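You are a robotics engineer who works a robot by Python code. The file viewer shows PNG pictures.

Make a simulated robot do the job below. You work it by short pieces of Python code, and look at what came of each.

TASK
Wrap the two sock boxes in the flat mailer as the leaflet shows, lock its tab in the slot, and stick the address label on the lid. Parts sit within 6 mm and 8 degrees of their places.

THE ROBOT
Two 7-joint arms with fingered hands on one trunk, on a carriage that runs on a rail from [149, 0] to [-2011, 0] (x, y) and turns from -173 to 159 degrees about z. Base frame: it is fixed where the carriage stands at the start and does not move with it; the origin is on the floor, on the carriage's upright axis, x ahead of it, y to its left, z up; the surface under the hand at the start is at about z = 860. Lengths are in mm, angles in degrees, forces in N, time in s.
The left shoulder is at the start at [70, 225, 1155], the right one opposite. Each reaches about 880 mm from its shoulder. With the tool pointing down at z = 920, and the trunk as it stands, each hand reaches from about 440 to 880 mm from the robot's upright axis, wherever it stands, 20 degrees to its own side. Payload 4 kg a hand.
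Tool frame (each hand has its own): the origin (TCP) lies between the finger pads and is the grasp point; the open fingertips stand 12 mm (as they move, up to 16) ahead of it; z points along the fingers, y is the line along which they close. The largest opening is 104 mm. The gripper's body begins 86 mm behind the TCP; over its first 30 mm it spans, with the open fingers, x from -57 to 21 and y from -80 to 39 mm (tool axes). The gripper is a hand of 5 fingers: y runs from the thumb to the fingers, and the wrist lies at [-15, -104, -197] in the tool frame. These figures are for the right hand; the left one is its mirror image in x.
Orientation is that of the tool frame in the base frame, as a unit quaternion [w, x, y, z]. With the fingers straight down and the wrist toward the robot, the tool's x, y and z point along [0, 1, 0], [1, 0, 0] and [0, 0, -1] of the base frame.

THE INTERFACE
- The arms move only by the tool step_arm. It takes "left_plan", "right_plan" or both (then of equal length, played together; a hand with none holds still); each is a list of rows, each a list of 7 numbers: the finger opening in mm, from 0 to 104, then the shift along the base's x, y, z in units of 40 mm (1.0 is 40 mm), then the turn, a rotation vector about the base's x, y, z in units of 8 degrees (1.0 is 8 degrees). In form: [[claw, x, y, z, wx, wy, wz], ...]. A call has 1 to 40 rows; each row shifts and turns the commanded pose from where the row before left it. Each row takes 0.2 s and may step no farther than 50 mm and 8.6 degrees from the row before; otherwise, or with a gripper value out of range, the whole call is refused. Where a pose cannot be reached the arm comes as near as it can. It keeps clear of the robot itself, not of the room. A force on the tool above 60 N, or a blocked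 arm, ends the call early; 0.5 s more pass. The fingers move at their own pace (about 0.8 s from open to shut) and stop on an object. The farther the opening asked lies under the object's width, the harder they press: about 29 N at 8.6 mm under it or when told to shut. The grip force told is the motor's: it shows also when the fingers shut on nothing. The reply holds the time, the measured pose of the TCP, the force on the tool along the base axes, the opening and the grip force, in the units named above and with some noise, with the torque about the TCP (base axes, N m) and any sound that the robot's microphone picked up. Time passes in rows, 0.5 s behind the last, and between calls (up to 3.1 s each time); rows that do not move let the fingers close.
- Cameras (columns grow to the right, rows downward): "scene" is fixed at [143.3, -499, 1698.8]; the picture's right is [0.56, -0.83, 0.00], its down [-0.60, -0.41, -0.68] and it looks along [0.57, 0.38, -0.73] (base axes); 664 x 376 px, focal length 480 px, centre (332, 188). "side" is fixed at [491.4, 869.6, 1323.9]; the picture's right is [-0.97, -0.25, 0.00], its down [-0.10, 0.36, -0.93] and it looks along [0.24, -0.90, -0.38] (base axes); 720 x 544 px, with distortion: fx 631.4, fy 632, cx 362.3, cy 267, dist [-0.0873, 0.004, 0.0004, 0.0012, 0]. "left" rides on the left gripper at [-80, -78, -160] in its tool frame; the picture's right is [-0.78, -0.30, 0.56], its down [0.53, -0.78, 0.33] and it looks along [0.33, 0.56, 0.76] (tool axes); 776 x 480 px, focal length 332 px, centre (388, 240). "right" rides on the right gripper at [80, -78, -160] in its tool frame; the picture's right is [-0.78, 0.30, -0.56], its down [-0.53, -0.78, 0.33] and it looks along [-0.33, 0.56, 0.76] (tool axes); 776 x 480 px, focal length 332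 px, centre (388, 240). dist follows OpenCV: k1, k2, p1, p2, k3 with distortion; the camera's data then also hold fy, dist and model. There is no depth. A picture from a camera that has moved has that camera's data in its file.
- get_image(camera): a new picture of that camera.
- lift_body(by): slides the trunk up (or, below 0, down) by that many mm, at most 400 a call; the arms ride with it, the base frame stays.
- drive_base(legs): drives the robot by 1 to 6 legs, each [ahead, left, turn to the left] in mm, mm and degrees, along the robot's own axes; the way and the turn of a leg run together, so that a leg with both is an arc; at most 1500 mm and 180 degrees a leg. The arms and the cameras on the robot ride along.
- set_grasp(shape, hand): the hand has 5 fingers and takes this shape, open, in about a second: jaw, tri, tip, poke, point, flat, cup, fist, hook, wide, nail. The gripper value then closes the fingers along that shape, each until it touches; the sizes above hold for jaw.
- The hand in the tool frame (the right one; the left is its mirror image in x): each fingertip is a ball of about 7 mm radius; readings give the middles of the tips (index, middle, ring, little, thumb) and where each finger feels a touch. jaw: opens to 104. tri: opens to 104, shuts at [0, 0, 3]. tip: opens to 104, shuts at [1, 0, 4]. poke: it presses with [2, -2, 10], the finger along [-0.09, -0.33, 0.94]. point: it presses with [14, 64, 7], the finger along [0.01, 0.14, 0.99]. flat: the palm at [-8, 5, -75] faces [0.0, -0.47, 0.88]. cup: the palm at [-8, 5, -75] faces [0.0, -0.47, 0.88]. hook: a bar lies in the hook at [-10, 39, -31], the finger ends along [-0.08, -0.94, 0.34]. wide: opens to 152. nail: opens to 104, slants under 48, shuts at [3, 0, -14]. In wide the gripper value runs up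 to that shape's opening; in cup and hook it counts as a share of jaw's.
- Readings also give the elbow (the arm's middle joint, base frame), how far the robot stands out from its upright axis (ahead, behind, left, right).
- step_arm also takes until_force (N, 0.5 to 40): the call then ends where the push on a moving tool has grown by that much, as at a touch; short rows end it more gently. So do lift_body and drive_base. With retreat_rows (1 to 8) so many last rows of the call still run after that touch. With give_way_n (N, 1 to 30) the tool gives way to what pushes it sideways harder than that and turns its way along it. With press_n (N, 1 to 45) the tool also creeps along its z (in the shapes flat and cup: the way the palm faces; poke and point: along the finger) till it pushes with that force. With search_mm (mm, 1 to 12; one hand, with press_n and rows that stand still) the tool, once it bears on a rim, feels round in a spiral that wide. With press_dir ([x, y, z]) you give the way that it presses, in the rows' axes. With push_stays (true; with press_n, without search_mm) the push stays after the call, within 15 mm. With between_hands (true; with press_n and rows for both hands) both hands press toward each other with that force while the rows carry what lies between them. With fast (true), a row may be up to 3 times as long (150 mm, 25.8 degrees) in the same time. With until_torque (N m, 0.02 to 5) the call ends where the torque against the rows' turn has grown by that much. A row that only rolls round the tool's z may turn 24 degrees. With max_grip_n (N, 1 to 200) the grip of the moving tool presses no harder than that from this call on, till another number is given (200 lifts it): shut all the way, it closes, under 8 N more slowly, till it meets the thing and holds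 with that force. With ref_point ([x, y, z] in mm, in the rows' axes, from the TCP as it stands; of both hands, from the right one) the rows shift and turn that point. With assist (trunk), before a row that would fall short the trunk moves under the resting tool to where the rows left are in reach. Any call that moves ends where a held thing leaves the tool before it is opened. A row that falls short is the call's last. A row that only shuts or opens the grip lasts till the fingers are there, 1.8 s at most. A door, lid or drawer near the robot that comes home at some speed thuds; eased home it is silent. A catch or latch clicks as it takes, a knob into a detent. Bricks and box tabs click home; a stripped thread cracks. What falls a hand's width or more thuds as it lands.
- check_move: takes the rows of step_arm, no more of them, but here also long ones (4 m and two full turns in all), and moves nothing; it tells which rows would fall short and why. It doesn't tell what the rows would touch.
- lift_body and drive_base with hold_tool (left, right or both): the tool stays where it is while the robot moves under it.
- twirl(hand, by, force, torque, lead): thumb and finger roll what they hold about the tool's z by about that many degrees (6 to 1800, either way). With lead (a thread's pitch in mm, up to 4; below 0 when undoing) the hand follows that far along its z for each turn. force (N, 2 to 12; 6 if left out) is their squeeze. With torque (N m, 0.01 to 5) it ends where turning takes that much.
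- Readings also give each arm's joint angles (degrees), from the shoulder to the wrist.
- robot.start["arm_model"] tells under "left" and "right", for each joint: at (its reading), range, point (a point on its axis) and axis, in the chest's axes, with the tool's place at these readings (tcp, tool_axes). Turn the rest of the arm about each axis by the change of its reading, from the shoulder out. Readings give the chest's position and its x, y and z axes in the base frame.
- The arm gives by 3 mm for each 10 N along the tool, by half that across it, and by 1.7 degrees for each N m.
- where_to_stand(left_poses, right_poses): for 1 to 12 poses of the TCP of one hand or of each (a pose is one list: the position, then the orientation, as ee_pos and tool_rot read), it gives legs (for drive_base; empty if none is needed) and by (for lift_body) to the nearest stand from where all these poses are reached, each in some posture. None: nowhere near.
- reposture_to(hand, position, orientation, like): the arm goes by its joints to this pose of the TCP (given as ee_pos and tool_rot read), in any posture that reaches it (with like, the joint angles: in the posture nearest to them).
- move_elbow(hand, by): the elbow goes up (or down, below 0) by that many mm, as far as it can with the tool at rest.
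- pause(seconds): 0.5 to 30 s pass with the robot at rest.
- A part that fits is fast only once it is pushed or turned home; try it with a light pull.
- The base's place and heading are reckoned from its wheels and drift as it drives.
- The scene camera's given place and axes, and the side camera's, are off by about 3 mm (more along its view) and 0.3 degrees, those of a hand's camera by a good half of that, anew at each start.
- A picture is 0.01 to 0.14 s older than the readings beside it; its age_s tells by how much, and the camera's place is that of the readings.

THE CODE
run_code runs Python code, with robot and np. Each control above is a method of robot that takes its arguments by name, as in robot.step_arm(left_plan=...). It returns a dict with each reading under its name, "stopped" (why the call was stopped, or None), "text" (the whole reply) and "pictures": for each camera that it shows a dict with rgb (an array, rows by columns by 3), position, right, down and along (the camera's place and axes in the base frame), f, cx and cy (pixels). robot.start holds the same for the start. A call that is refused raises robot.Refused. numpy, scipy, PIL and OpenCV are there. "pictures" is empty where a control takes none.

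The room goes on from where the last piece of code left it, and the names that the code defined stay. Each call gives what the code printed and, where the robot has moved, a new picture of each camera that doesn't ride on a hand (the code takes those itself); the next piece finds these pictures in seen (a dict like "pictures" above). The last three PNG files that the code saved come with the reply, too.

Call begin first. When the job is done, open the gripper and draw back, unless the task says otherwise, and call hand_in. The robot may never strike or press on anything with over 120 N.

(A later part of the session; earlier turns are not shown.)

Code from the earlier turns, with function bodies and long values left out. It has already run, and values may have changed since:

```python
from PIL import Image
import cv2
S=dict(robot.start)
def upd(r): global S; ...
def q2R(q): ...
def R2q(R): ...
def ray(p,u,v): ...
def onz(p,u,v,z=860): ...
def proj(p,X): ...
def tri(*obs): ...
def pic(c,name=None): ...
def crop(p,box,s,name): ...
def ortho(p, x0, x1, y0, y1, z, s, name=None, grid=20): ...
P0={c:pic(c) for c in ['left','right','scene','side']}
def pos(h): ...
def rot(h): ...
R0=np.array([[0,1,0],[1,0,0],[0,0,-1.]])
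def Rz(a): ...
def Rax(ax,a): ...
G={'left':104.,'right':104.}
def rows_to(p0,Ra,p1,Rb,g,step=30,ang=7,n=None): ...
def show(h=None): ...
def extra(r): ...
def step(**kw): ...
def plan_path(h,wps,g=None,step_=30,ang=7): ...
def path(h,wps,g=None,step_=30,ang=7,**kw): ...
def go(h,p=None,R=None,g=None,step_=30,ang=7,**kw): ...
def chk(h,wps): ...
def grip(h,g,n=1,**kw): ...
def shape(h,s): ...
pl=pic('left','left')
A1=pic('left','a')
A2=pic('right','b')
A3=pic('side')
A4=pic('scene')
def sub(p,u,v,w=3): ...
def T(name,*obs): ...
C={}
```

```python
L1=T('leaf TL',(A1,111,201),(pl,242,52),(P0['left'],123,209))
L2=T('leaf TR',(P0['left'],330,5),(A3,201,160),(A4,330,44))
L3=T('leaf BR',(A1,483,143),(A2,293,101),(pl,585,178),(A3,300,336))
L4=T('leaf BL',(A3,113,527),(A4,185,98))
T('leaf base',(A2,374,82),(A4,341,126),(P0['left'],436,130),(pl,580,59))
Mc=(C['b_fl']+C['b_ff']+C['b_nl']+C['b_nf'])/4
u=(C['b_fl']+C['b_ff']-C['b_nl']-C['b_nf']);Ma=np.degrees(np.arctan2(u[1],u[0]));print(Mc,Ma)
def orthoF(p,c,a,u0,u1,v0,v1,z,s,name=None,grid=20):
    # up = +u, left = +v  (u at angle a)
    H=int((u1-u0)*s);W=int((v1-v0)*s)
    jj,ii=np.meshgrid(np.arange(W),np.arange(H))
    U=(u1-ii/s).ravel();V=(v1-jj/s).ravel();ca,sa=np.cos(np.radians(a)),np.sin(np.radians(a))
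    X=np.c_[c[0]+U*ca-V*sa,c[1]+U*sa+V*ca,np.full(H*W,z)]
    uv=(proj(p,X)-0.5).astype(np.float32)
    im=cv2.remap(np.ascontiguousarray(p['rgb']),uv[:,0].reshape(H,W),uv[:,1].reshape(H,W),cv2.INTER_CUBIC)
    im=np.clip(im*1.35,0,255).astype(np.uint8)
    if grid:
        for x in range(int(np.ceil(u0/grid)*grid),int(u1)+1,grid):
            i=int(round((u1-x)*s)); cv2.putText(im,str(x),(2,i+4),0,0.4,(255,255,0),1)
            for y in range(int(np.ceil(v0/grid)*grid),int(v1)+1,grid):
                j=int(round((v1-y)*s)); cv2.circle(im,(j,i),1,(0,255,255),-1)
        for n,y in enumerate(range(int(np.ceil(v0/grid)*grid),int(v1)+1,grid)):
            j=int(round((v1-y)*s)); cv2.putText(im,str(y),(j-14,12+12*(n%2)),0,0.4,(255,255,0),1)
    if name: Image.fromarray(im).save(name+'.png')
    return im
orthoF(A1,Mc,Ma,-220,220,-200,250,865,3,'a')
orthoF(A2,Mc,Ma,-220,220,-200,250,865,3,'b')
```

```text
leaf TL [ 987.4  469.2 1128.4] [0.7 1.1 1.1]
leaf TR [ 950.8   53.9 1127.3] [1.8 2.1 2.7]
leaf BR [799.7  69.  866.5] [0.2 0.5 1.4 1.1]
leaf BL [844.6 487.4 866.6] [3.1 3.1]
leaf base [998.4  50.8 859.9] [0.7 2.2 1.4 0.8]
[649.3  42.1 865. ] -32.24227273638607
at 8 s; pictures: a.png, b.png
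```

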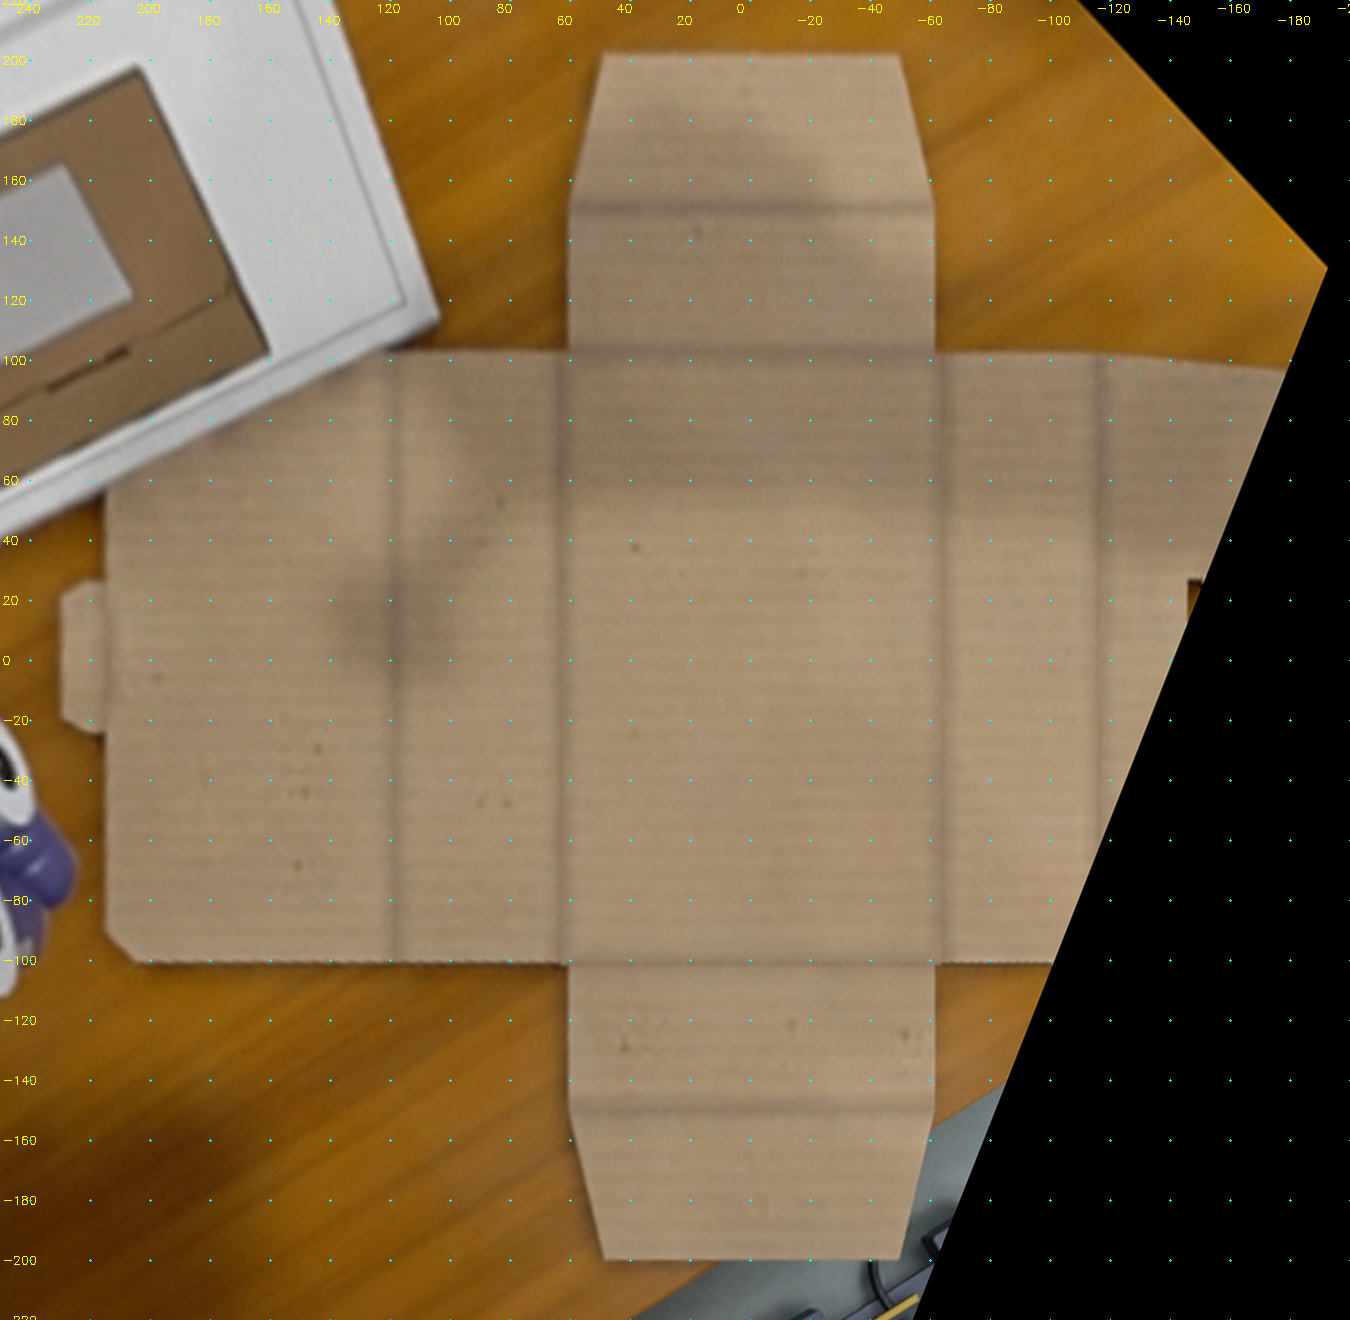

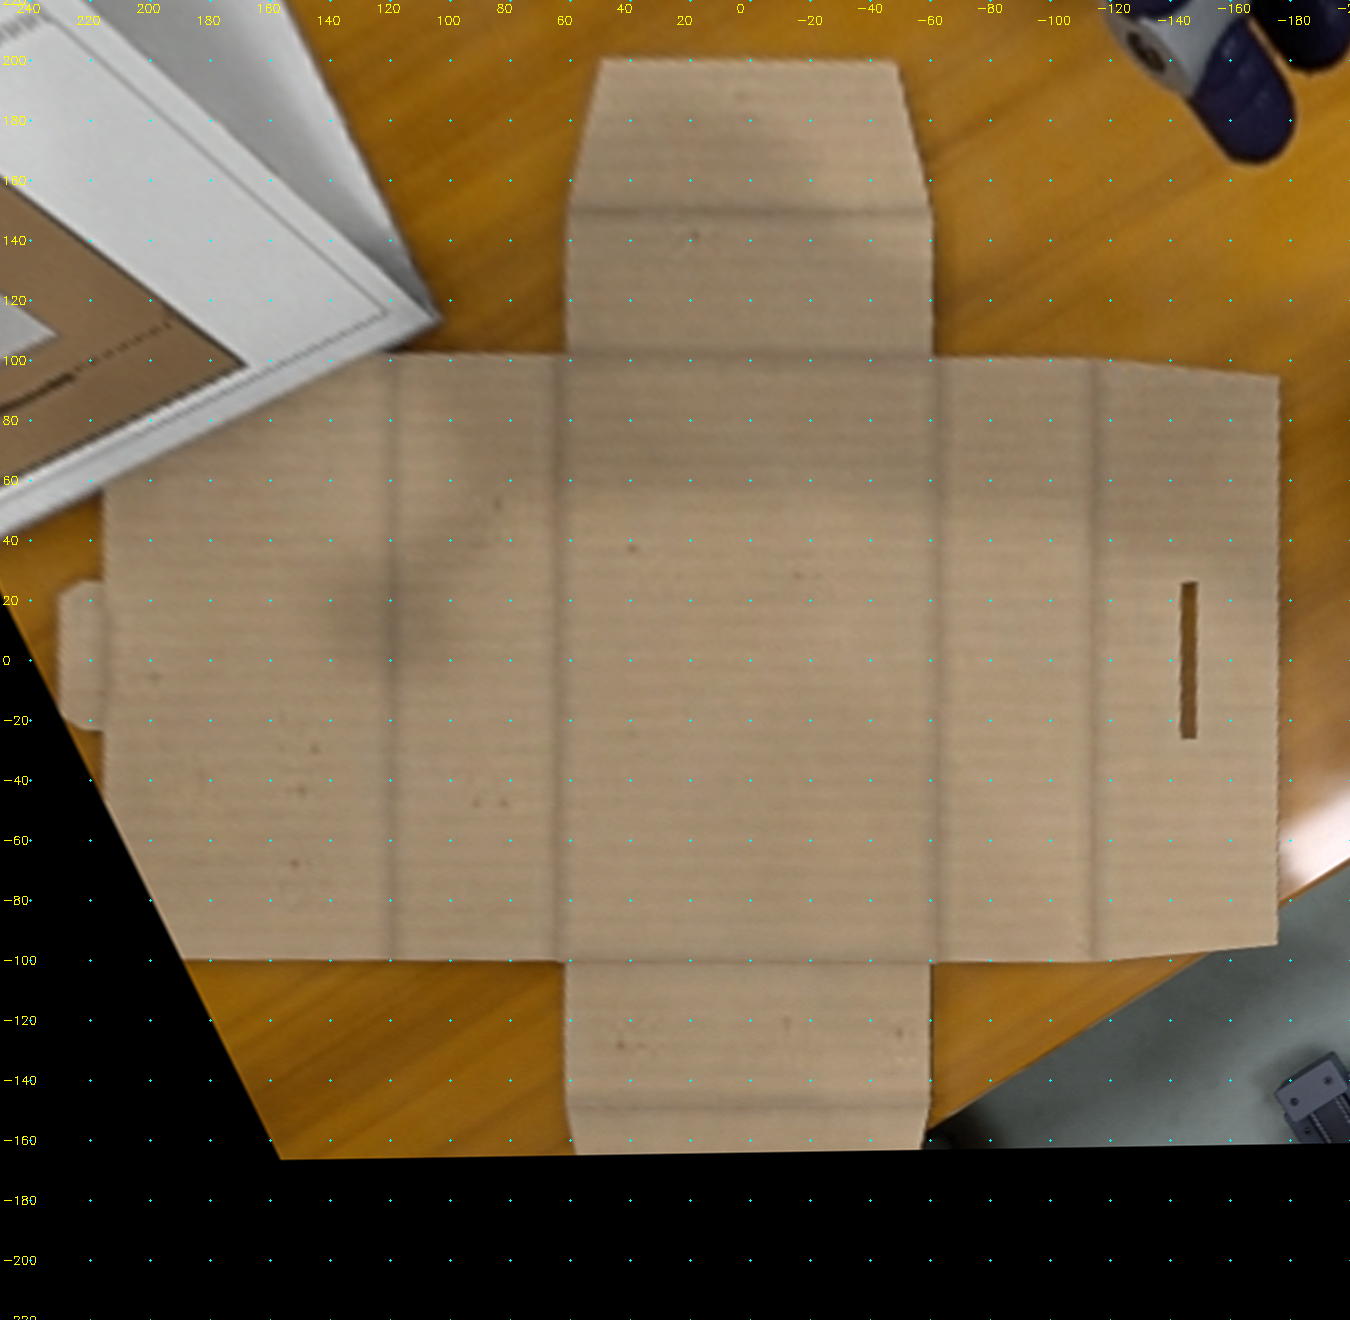

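```python
def planeview(p,o,ex,ey,w,h,s,name=None):
    H=int(h*s);W=int(w*s)
    jj,ii=np.meshgrid(np.arange(W),np.arange(H))
    X=o+np.outer((jj/s).ravel(),ex)+np.outer((ii/s).ravel(),ey)
    uv=(proj(p,X)-0.5).astype(np.float32)
    im=cv2.remap(np.ascontiguousarray(p['rgb']),uv[:,0].reshape(H,W),uv[:,1].reshape(H,W),cv2.INTER_CUBIC)
    if name: Image.fromarray(im).save(name+'.png')
    return im
nrm=lambda v:np.array(v,float)/np.linalg.norm(v)
lex=nrm(L2-L1); ley=nrm(L3-L2); ley=nrm(ley-lex*(ley@lex))
Rl=Rz(-10)@Rax([0,1,0],-25)@R0
chk('left',[([720,400,1090],Rl)])
go('right',[520,-300,1100],R0)
go('left',[720,400,1090],Rl)
B1=pic('left','a')
planeview(B1,L1,lex,ley,420,305,3.5,'b');
```

```text
every row is in reach
left fingertips at the last pose, as now bent (base frame): [[725.0, 395.0, 1088.0], [726.0, 409.0, 1088.0], [729.0, 428.0, 1091.0], [761.0, 439.0, 1118.0], [720.0, 402.0, 1088.0]]
   > right joints allow a turn about the tool's z of: [110.0, -160.0]
   > left joints allow a turn about the tool's z of: [70.0, -150.0]
at 12 s; pictures: scene, side, a.png, b.png
```

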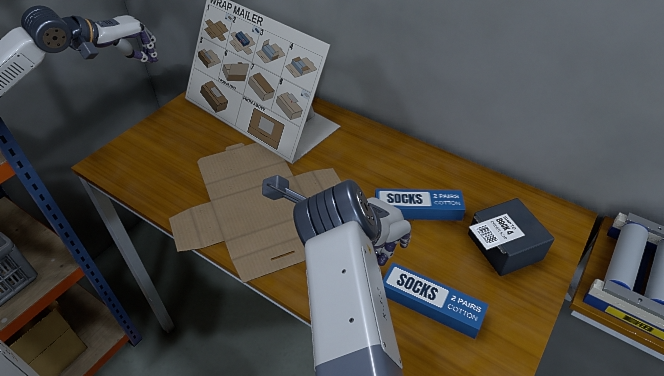

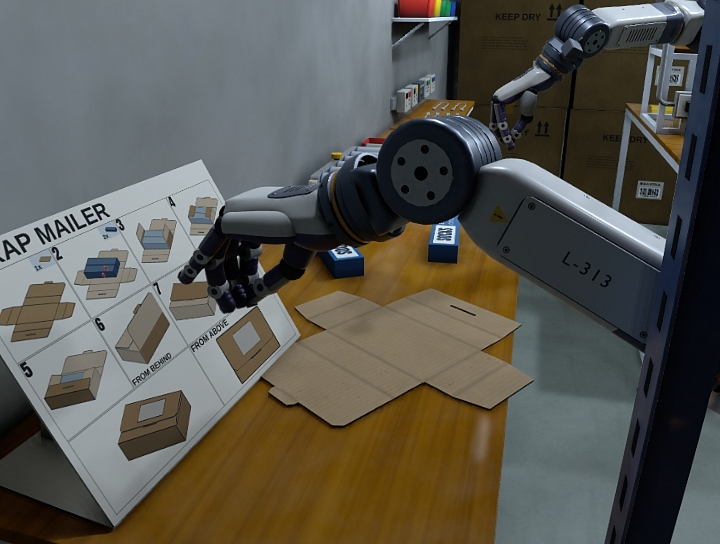

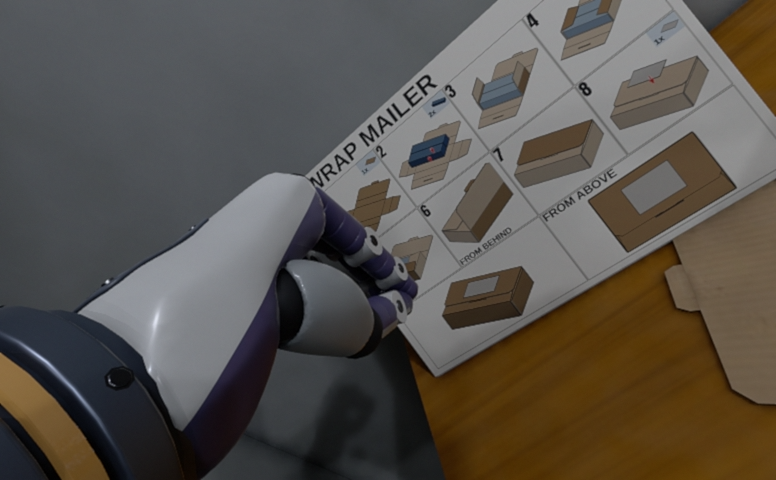

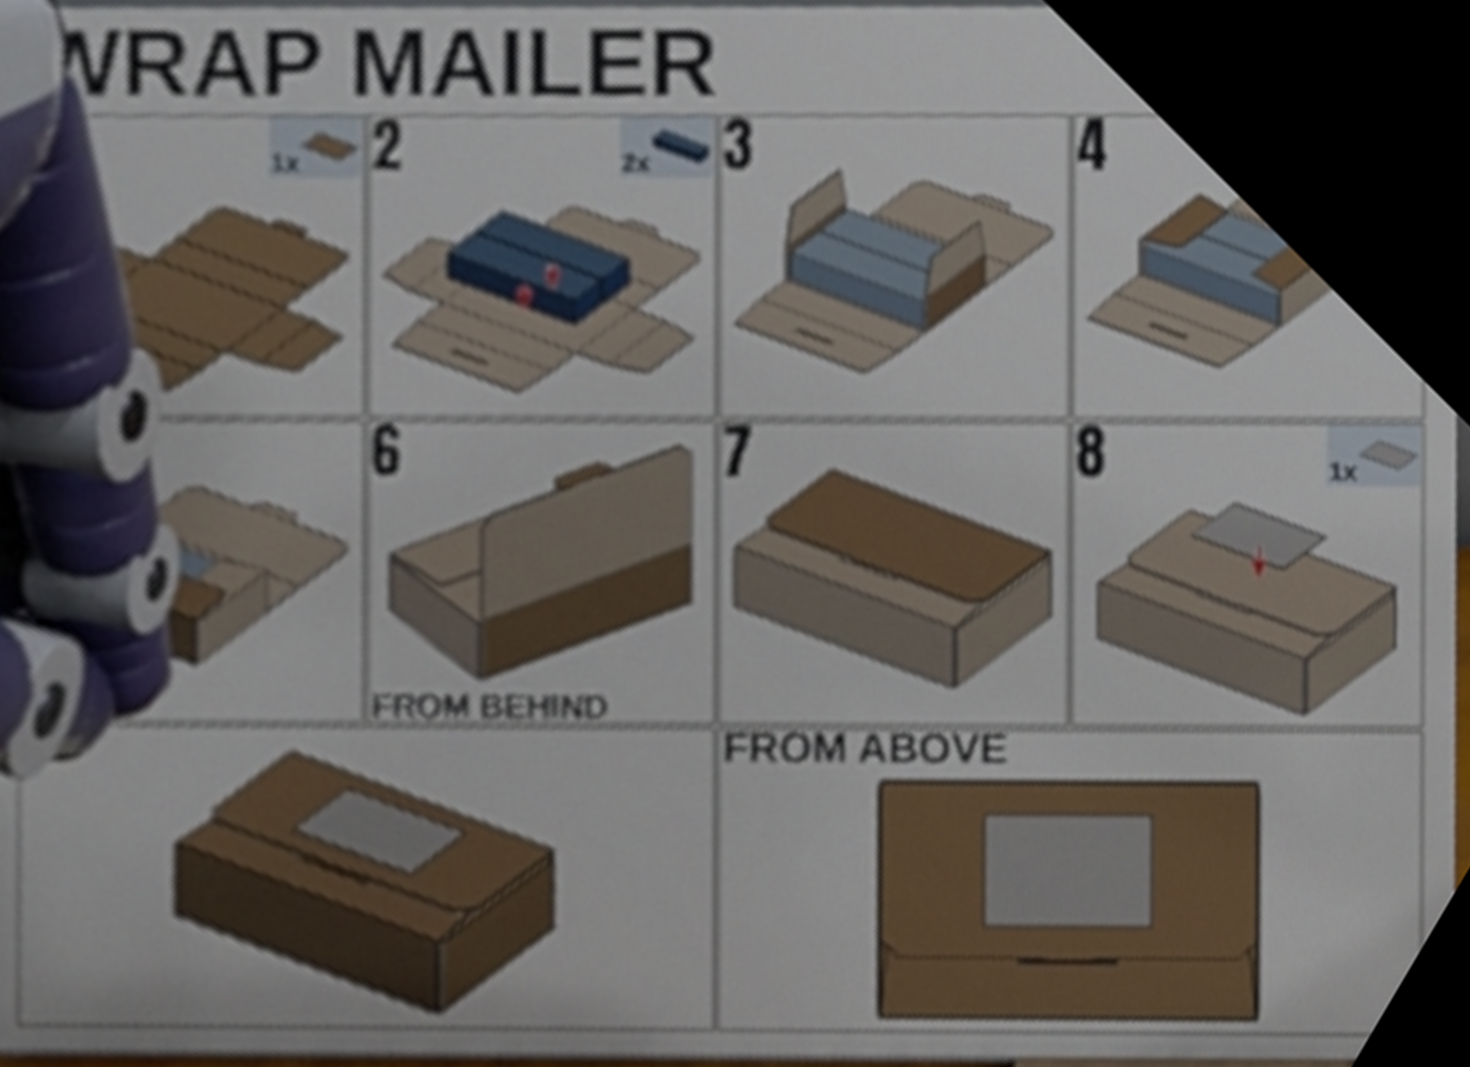

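```python
go('left',[600,260,1090],Rz(-10)@R0)
go('right',[640,-520,1050],R0)
D1=pic('right','a')
go('right',[690,-480,1040],Rz(-35)@R0)
D2=pic('right','b')
show()
```

```text
> left joints allow a turn about the tool's z of: [110.0, -150.0]
   > right joints allow a turn about the tool's z of: [110.0, -50.0]
   > right joints allow a turn about the tool's z of: [40.0, -70.0]
left pos [ 598.9  260.1 1089.9] F [-0.3, 0.4, -0.5] T [0.0, -0.01, -0.01] gap 0.0 gf 28.6 J [81.4, 52.2, -55.1, 100.5, 68.5, -87.4, 32.0]
right pos [ 689.8 -479.  1039.4] F [0.9, -0.4, -0.2] T [0.01, 0.01, 0.0] gap 0.0 gf 28.8 J [-50.6, 139.0, 28.2, 67.4, 100.0, -49.0, 54.8]
at 18 s; pictures: scene, side, a.png, b.png
```

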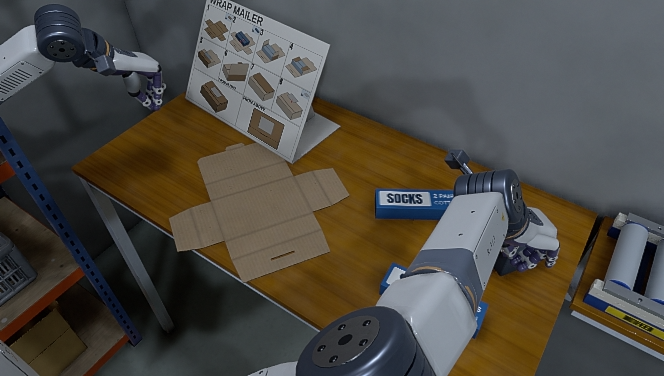

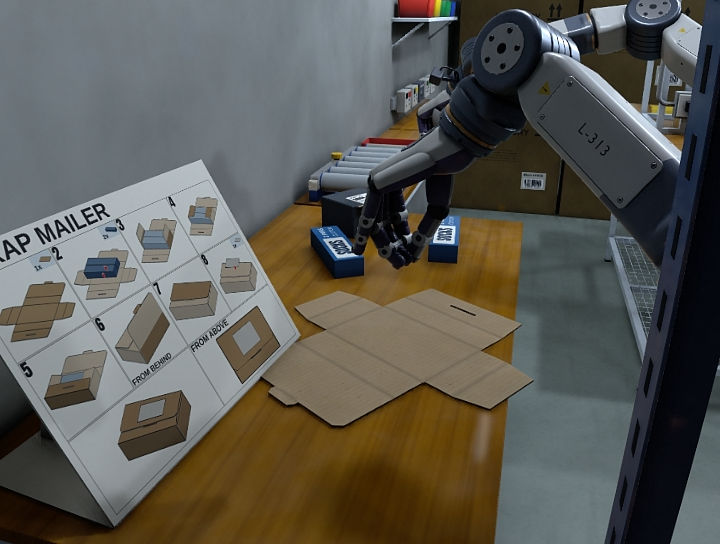

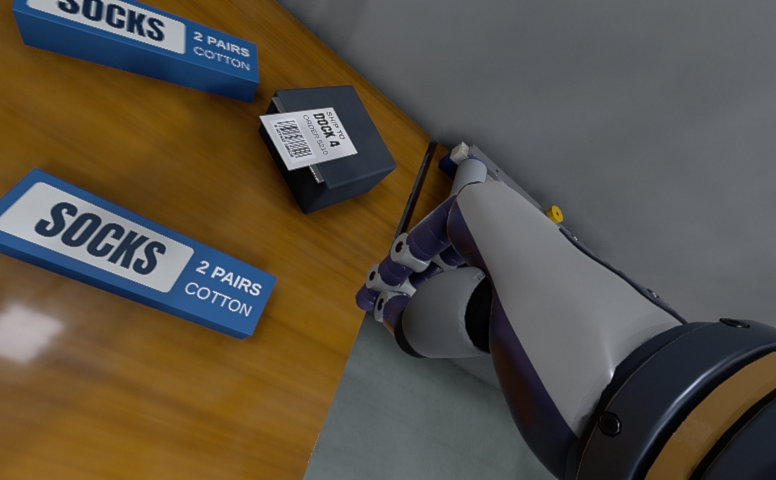

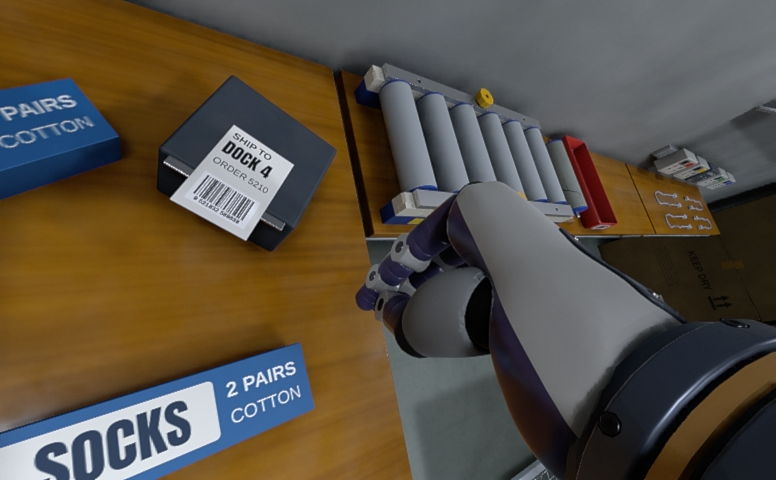

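```python
def T0(name,*obs):
    X,e=tri(*[(p,u+0.5,v+0.5) for p,u,v in obs]); print(name,X,e); return X
go('right',[600,-430,1080],Rz(15)@R0)
D3=pic('right','a'); D4=pic('scene')
crop(D1,(0,0,420,360),3,'b')
crop(D3,(0,0,480,400),3,'a')
crop(A4,(360,170,570,350),6,'c')
```

```text
> right joints allow a turn about the tool's z of: [140.0, -80.0]
at 20 s; pictures: scene, side, b.png, a.png, c.png
```

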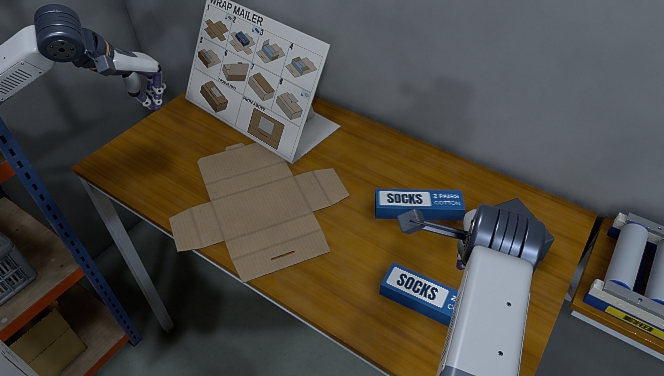

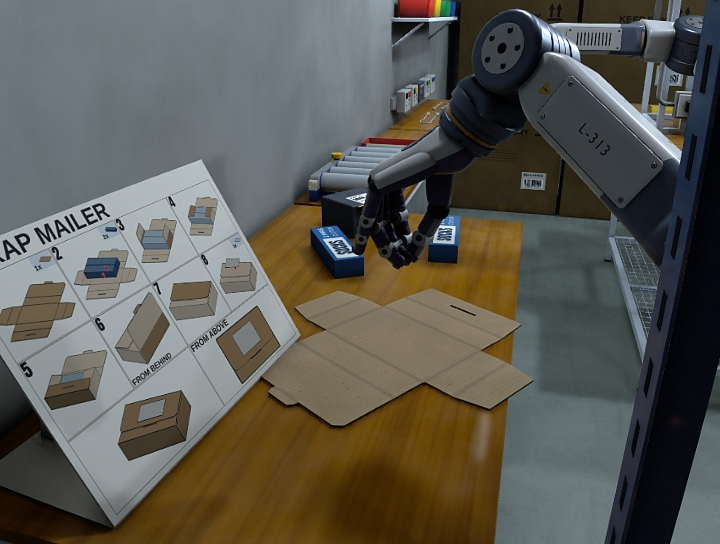

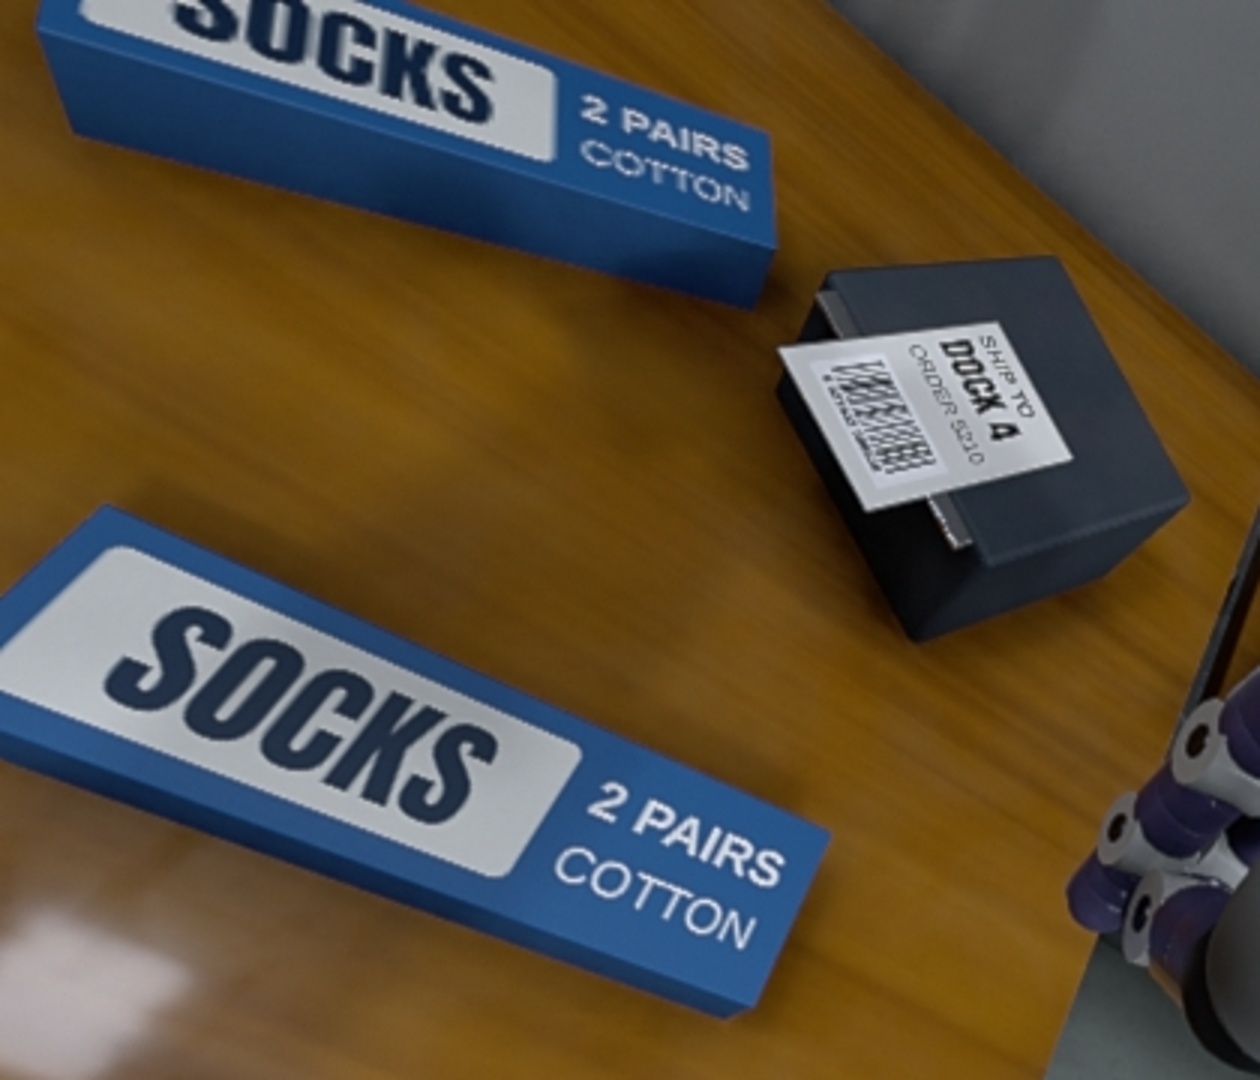

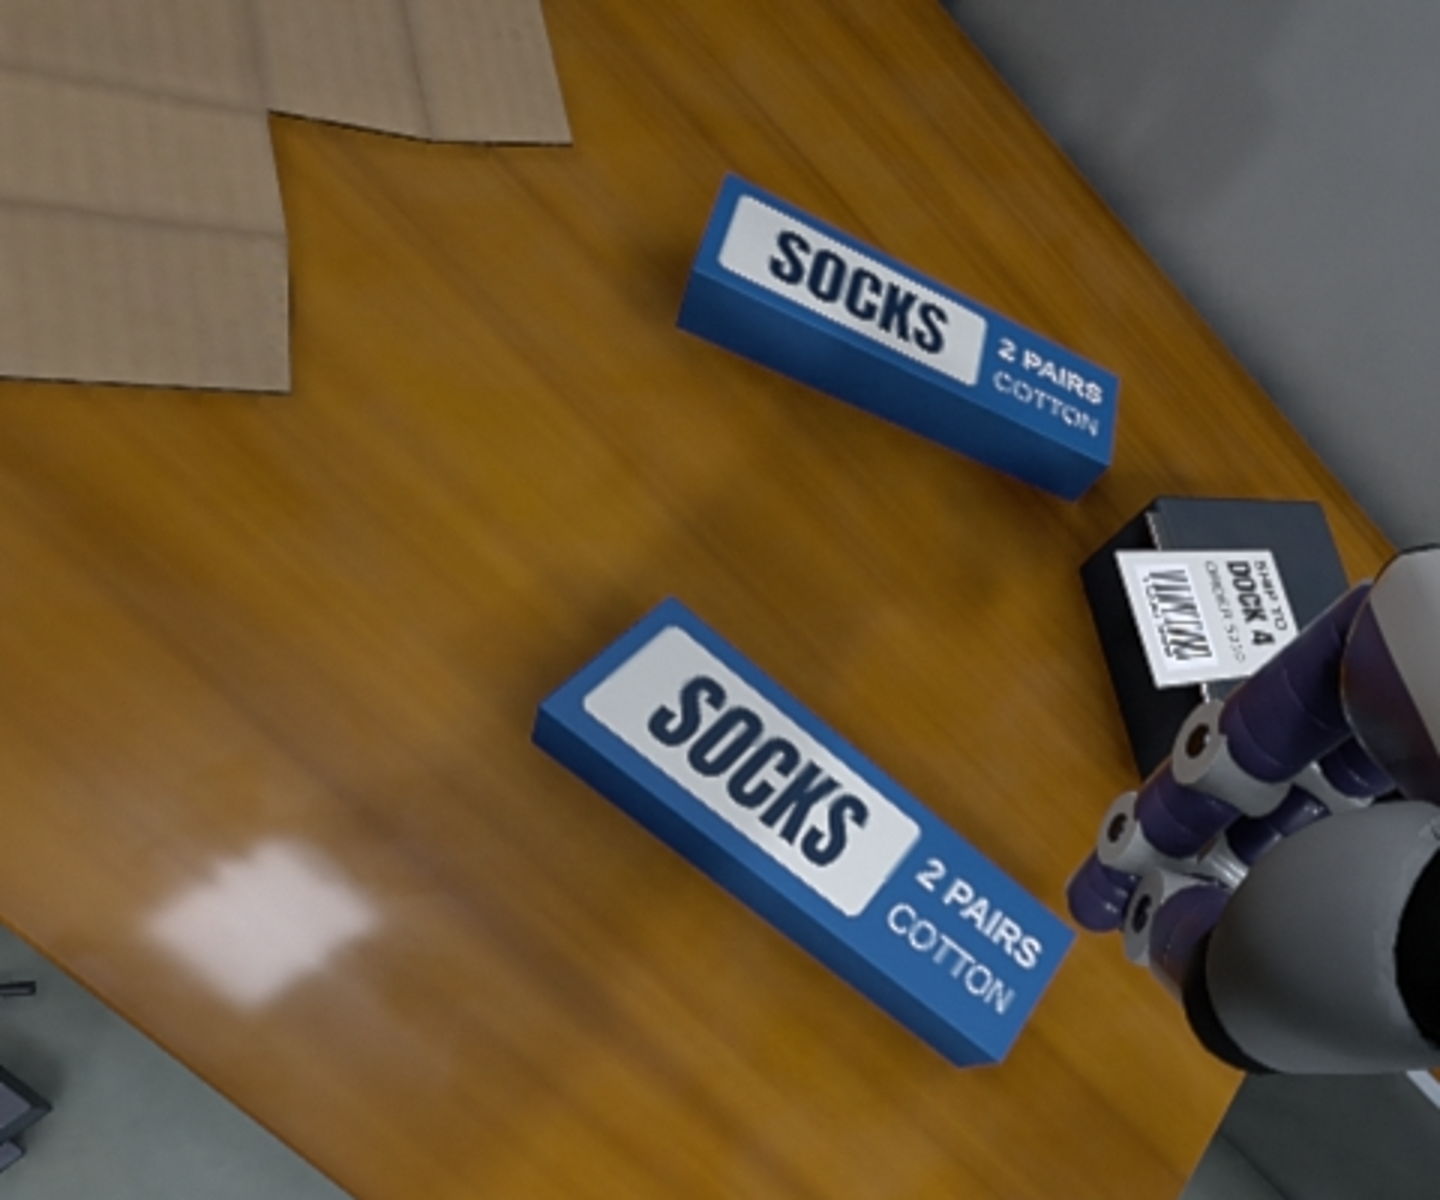

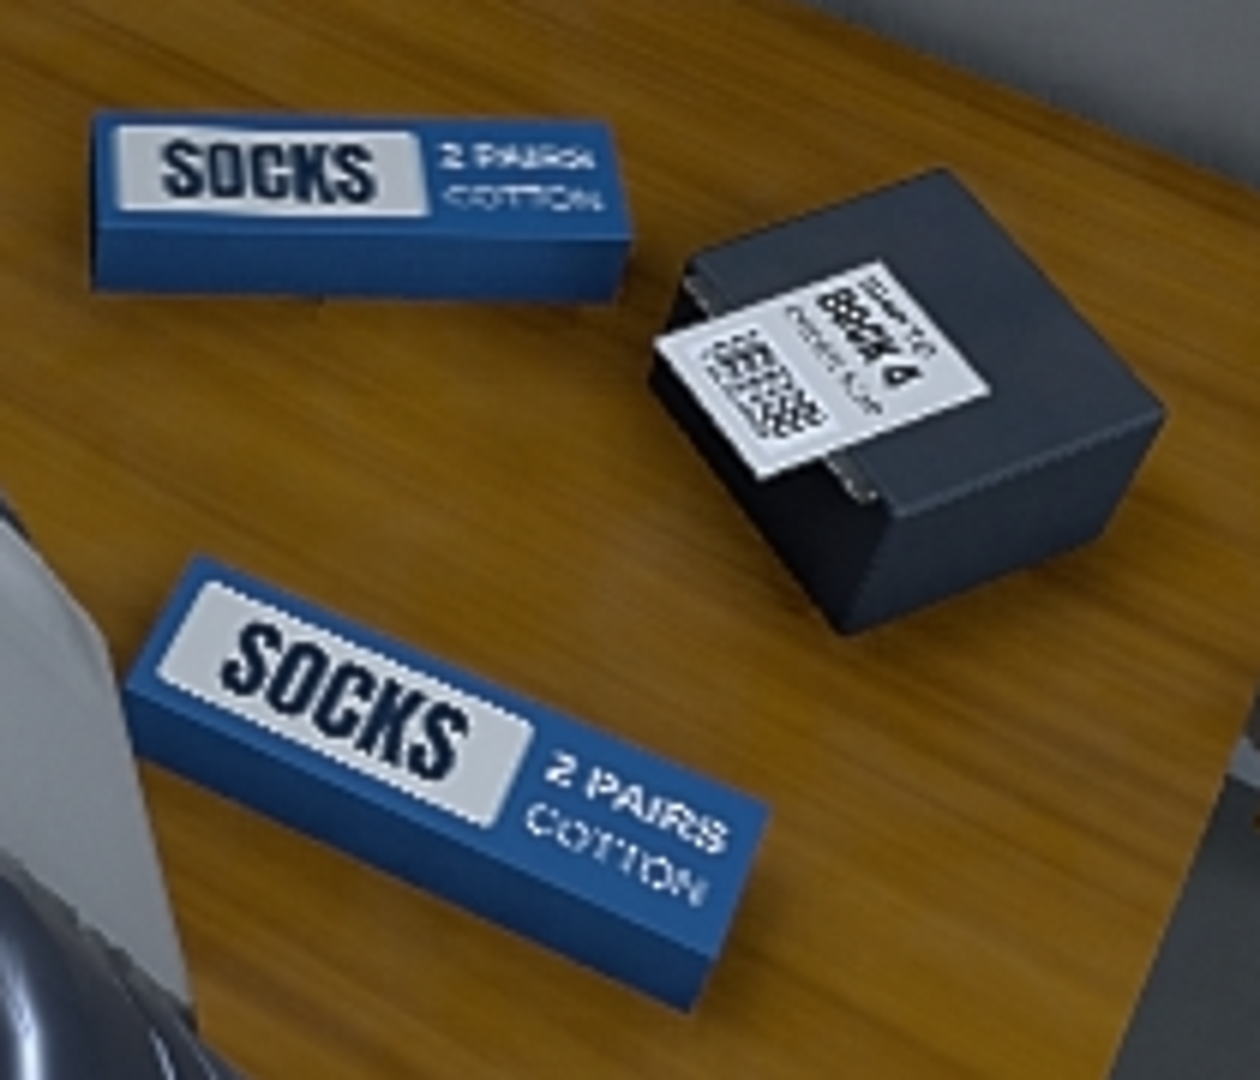

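```python
def TT(name,*obs):
    X,e=tri(*obs); print(name,X,e); return X
d1=lambda u,v:(D1,u/3,v/3); d3=lambda u,v:(D3,u/3,v/3); a4=lambda u,v:(A4,360+u/6,170+v/6)
bA=[TT('A far-left',d1(107,503),d3(672,595),a4(197,552)),TT('A far-right',d1(832,833),d3(1076,934),a4(772,803)),TT('A near-right',d1(752,1008),d3(1001,1061),a4(712,962)),TT('A near-left',d3(539,706),a4(124,686))]
TT('A bottom near right',d1(725,1020),d3(960,1068),a4(690,1012))
bB=[TT('B far-left',d3(728,172),a4(97,110)),TT('B far-right',d1(770,132),d3(1119,375),a4(612,121)),TT('B near-right',d1(777,247),d3(1111,465),a4(632,238)),TT('B near-left',d1(38,30),d3(692,271),a4(95,226))]
TT('B bottom nl',d1(73,133),d3(677,326),a4(93,291));TT('B bottom nr',d1(755,310),d3(1076,502),a4(614,302))
lab=[TT('lab',d1(778,348),d3(1115,551),a4(653,339),(D2,170.5,198.5)),TT('lab',d1(998,321),d3(1270,550),a4(880,260),(D2,234.5,125.5)),TT('lab',d1(1073,458),a4(991,391),(D2,294,165)),TT('lab',d1(866,512),d3(1157,687),a4(759,480),(D2,246,241))]
TT('disp',d1(826,271),a4(688,262));TT('disp',d1(985,566),a4(895,517));TT('disp',d1(1190,497),a4(1166,410));TT('disp',d1(1057,256),a4(944,167))
for nm,b in (('A',bA),('B',bB),('lab',lab)):
    b=np.array(b); e=(b[1]-b[0]+b[2]-b[3])/2; w=(b[0]-b[3]+b[1]-b[2])/2
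    print(nm,b.mean(0),np.linalg.norm(e),np.linalg.norm(w),np.degrees(np.arctan2(e[1],e[0])))
```

```text
A far-left [ 660.4 -292.9  906.1] [0.5 2.3 1.8]
A far-right [ 685.1 -483.4  891.4] [2.7 1.7 4.3]
A near-right [ 626.6 -488.8  890.4] [2.6 1.3 3. ]
A near-left [ 604.3 -297.9  904.4] [2. 2.]
A bottom near right [ 626.2 -488.5  857. ] [2.6 1.8 4.1]
B far-left [ 800.9 -171.2  918.9] [2.7 2.7]
B far-right [ 933.4 -320.8  888.6] [3.3 2.  5.2]
B near-right [ 881.6 -352.6  889.9] [2.8 1.  3.8]
B near-left [ 765.2 -193.2  902.2] [1.1 1.6 2.2]
B bottom nl [ 761.5 -196.6  872.6] [1.3 2.  1.6]
B bottom nr [ 880.2 -353.4  854.4] [2.9 1.3 3.9]
lab [ 801.2 -384.4  934.5] [1.7 2.1 4.5 1.1]
lab [ 881.2 -435.3  930.7] [2.  1.7 4.8 3.1]
lab [ 848.3 -487.1  929.1] [2.4 4.  2.7]
lab [ 768.8 -435.7  931.5] [1.8 1.3 4.4 1.8]
disp [ 813.8 -386.6  964. ] [3. 3.]
disp [ 798.8 -480.   908. ] [2.5 2.5]
disp [ 895.3 -542.3  908.9] [0.6 0.6]
disp [ 965.5 -439.1  907.5] [1.8 1.8]
A [ 644.1 -390.7  898.1] 192.6722979251415 57.53156908730988 -82.97533201798542
B [ 845.3 -259.5  899.9] 199.50737941421616 51.93021598085437 -51.15341469447059
lab [ 824.8 -435.6  931.4] 94.79750686487337 61.02916298857345 -32.6640008622867
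at 20 s; pictures: none, as the robot has not moved
```

```python
go('right',[600,-200,1050],R0)
shape('right','nail')
for g in [104,70,48,40,30,20,10,0]:
    grip('right',g,1,max_grip_n=5); print(g,S['right_finger_gap'],S['right_fingertips'])
grip('right',25,1)
p=pic('right'); crop(p,(290,160,560,440),4,'a')
```

```text
> right joints allow a turn about the tool's z of: [50.0, -100.0]
   > left_mean force: [0.02, -0.02, -0.08]
   > right_mean force: [0.06, -0.02, -0.09]
   > right joints allow a turn about the tool's z of: [50.0, -100.0]
104 100.1 [[0.2, 53.9, 4.0], [-8.5, -3.0, -47.4], [-25.1, -7.9, -55.1], [-35.8, -7.9, -61.3], [-0.7, -59.1, 2.0]]
   > left_mean force: [0.0, -0.05, -0.04]
   > right_mean force: [0.02, -0.02, -0.1]
   > right joints allow a turn about the tool's z of: [50.0, -100.0]
70 70.8 [[-0.4, 41.9, 3.2], [-8.5, -3.0, -47.4], [-25.5, -7.2, -55.6], [-35.9, -8.5, -62.0], [-1.1, -43.4, 2.0]]
   > left_mean force: [-0.1, -0.1, -0.01]
   > right_mean force: [-0.09, -0.03, -0.12]
   > right joints allow a turn about the tool's z of: [50.0, -100.0]
48 47.7 [[1.0, 30.3, -14.1], [-8.2, -4.0, -47.7], [-25.5, -7.2, -55.6], [-36.3, -7.7, -62.5], [0.5, -32.6, -14.5]]
   > left_mean force: [0.05, 0.03, 0.21]
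   > right_mean force: [0.2, 0.2, 0.12]
   > right joints allow a turn about the tool's z of: [50.0, -100.0]
40 39.3 [[2.0, 26.6, -13.9], [-9.3, -3.7, -46.7], [-25.0, -7.1, -56.6], [-36.3, -7.7, -62.5], [1.5, -26.8, -14.8]]
   > left_mean force: [0.29, 0.3, -0.19]
   > right_mean force: [-0.32, 0.07, -0.25]
   > right joints allow a turn about the tool's z of: [50.0, -100.0]
30 29.8 [[3.1, 20.1, -13.8], [-8.9, -4.1, -48.7], [-25.0, -7.1, -56.6], [-35.9, -7.5, -62.7], [1.6, -23.0, -15.3]]
   > left_mean force: [-0.07, -0.13, 0.33]
   > right_mean force: [-0.01, -0.27, 0.06]
   > right joints allow a turn about the tool's z of: [50.0, -100.0]
20 20.5 [[3.1, 18.3, -14.7], [-9.2, -3.8, -46.4], [-25.0, -6.2, -55.2], [-36.6, -8.3, -62.1], [2.2, -18.1, -14.9]]
   > left_mean force: [0.02, 0.19, -0.15]
   > right_mean force: [0.19, -0.05, 0.12]
   > right joints allow a turn about the tool's z of: [50.0, -100.0]
10 10.8 [[3.1, 12.2, -13.7], [-9.2, -3.8, -46.4], [-25.0, -6.2, -55.2], [-37.5, -8.2, -61.8], [2.5, -12.4, -15.0]]
   > left_mean force: [-0.14, 0.12, 0.13]
   > right_mean force: [-0.2, -0.07, -0.01]
   > right joints allow a turn about the tool's z of: [50.0, -100.0]
0 0.0 [[4.8, 3.6, -14.1], [-9.3, -3.2, -48.8], [-24.9, -6.9, -57.1], [-36.4, -7.9, -63.7], [2.1, -7.3, -15.7]]
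   > left_mean force: [-0.22, -0.05, -0.02]
   > right_mean force: [0.33, 0.0, 0.25]
   > right joints allow a turn about the tool's z of: [50.0, -100.0]
at 33 s; pictures: scene, side, a.png
```

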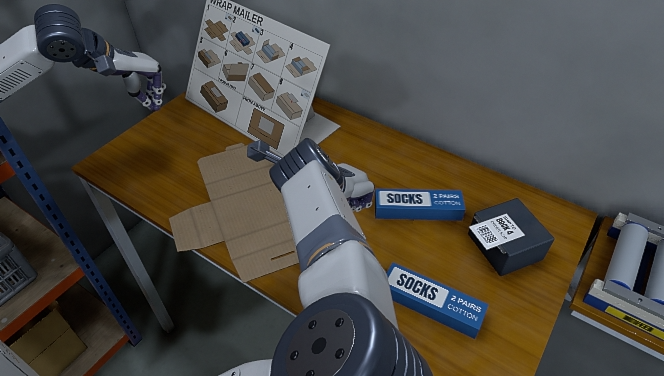

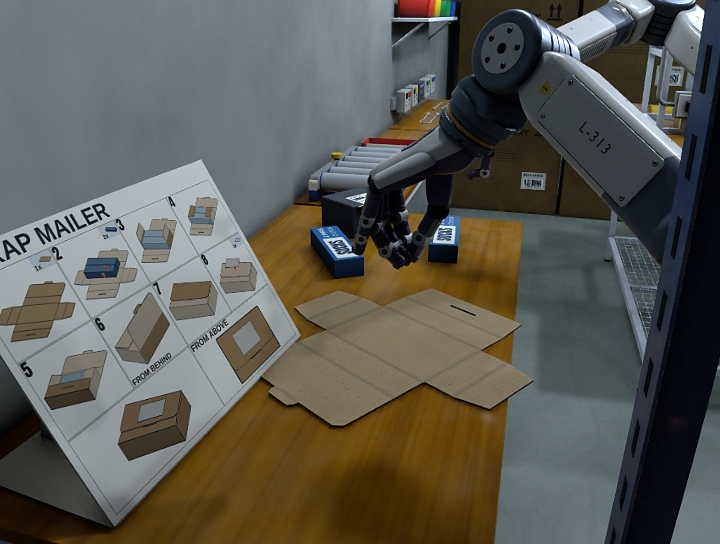

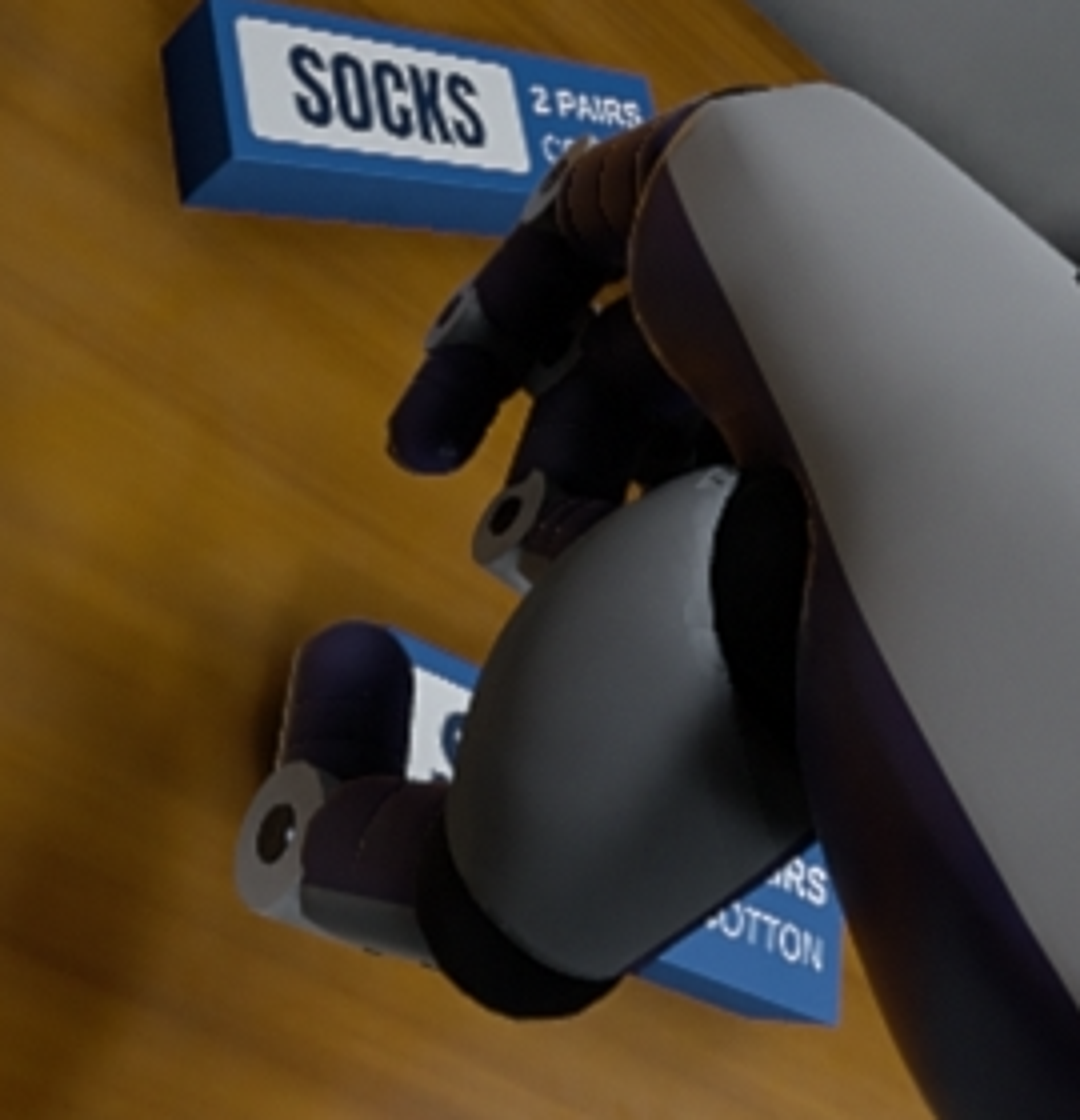

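```python
def extra(r):
    known=('time_s','left_ee','right_ee','left_tool','right_tool','left_wrist','right_wrist','left_finger_','right_finger_','left_shape','right_shape','left_fingertips','right_fingertips','left_joint','right_joint','left_elbow','right_elbow','trunk travel','robot x','stands out','chest','left joints allow','right joints allow','left_mean','right_mean')
    for l in r['text'].split('\n'):
        if not l.startswith(known) and l.strip(): print('   >',l)
def tips(h): return pos(h)+np.array(S[h+'_fingertips'])@rot(h).T
def touch(h,d,f=2,stp=2.0,**kw):
    d=np.array(d,float); n=int(min(40,max(1,np.ceil(np.linalg.norm(d)/stp))))
    rows=[[G[h]]+list(map(float,d/n/40))+[0,0,0]]*n
    r=step(**{h+'_plan':rows},until_force=f,**kw)
    print('touch:',r['stopped'],pos(h),'F',S[h+'_wrist_force'])
    return r
shape('right','tip')
go('right',[700,-200,900],Rz(20)@R0,g=100)
print(tips('right'))
go('right',[700,-200,882])
touch('right',[0,0,-20],2,1.0)
print(tips('right'))
r=upd(robot.pause(seconds=0.5)); print(r['text'])
```

```text
> right hand out of reach, approached as far as the arm can: row 6 (row 6: joint 1, 2 at its end (1 is at the shoulder); short by 4.0 mm and 0.0 degrees)
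  pos err [-15.9  -0.4  23.8]
  rot err 3.177188619178413
[[ 737.6 -184.6  920.5]
 [ 683.2 -210.2  972. ]
 [ 684.7 -226.2  979.4]
 [ 687.7 -238.6  986.2]
 [ 629.  -216.3  921.5]]
   > right hand out of reach, approached as far as the arm can: row 1 (row 1: joint 1, 2 at its end (1 is at the shoulder); short by 22.0 mm and 0.0 degrees)
  pos err [-16.7  -0.2  40.8]
touch: None [ 678.1 -203.5  909.8] F [-0.7, 0.3, 0.0]
[[ 731.7 -187.9  907. ]
 [ 676.7 -213.4  958. ]
 [ 678.1 -229.5  965.3]
 [ 680.9 -241.9  972.1]
 [ 623.  -219.2  907. ]]
time_s: 40.9
left_ee_pos: [599.0, 260.3, 1089.8]
left_tool_rot: [0.003, 0.764, 0.645, 0.0]
left_wrist_force: [-0.4, -0.1, 0.0]
left_mean force: [0.06, -0.02, 0.05]
left_wrist_torque: [-0.01, 0.0, -0.02]
left_finger_gap: 0.0
left_finger_force: 28.9
left_shape: jaw
left_fingertips: [[-5.6, 4.1, 4.1], [8.3, 2.0, 3.3], [27.4, 3.0, -0.2], [43.6, 40.6, -11.7], [0.1, -2.6, 0.9]]
left_joint angles: [82.7, 52.6, -56.6, 100.3, 69.3, -86.8, 32.2]
left_elbow: [289.2, 484.1, 1136.0]
right_ee_pos: [678.0, -203.6, 909.7]
right_tool_rot: [0.001, 0.598, 0.802, 0.003]
right_wrist_force: [0.4, -0.7, -0.3]
right_mean force: [-0.31, -0.13, 0.08]
right_wrist_torque: [0.01, 0.0, -0.03]
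right_finger_gap: 96.9
right_finger_force: 0.0
right_shape: tip
right_fingertips: [[-0.4, 55.8, 3.1], [-9.0, -3.9, -48.2], [-24.8, -7.1, -55.6], [-37.5, -7.9, -62.4], [0.7, -57.3, 2.5]]
right_joint angles: [-66.4, 146.5, 42.5, 84.8, 89.9, -26.9, 39.2]
right_elbow: [343.8, -400.4, 1256.7]
trunk travel left (down, up): [-650.0, 290.0]
robot x, y, heading: [3.0, 1.3, 0.0]
stands out: [742.0, 2231.0, 564.0, 482.0]
chest position: [0.1, -0.1, 1153.1]
chest axes: [[1.0, 0.0, 0.0], [0.0, 1.0, 0.0], [0.0, 0.0, 1.0]]
at 41 s; pictures: scene, side
```

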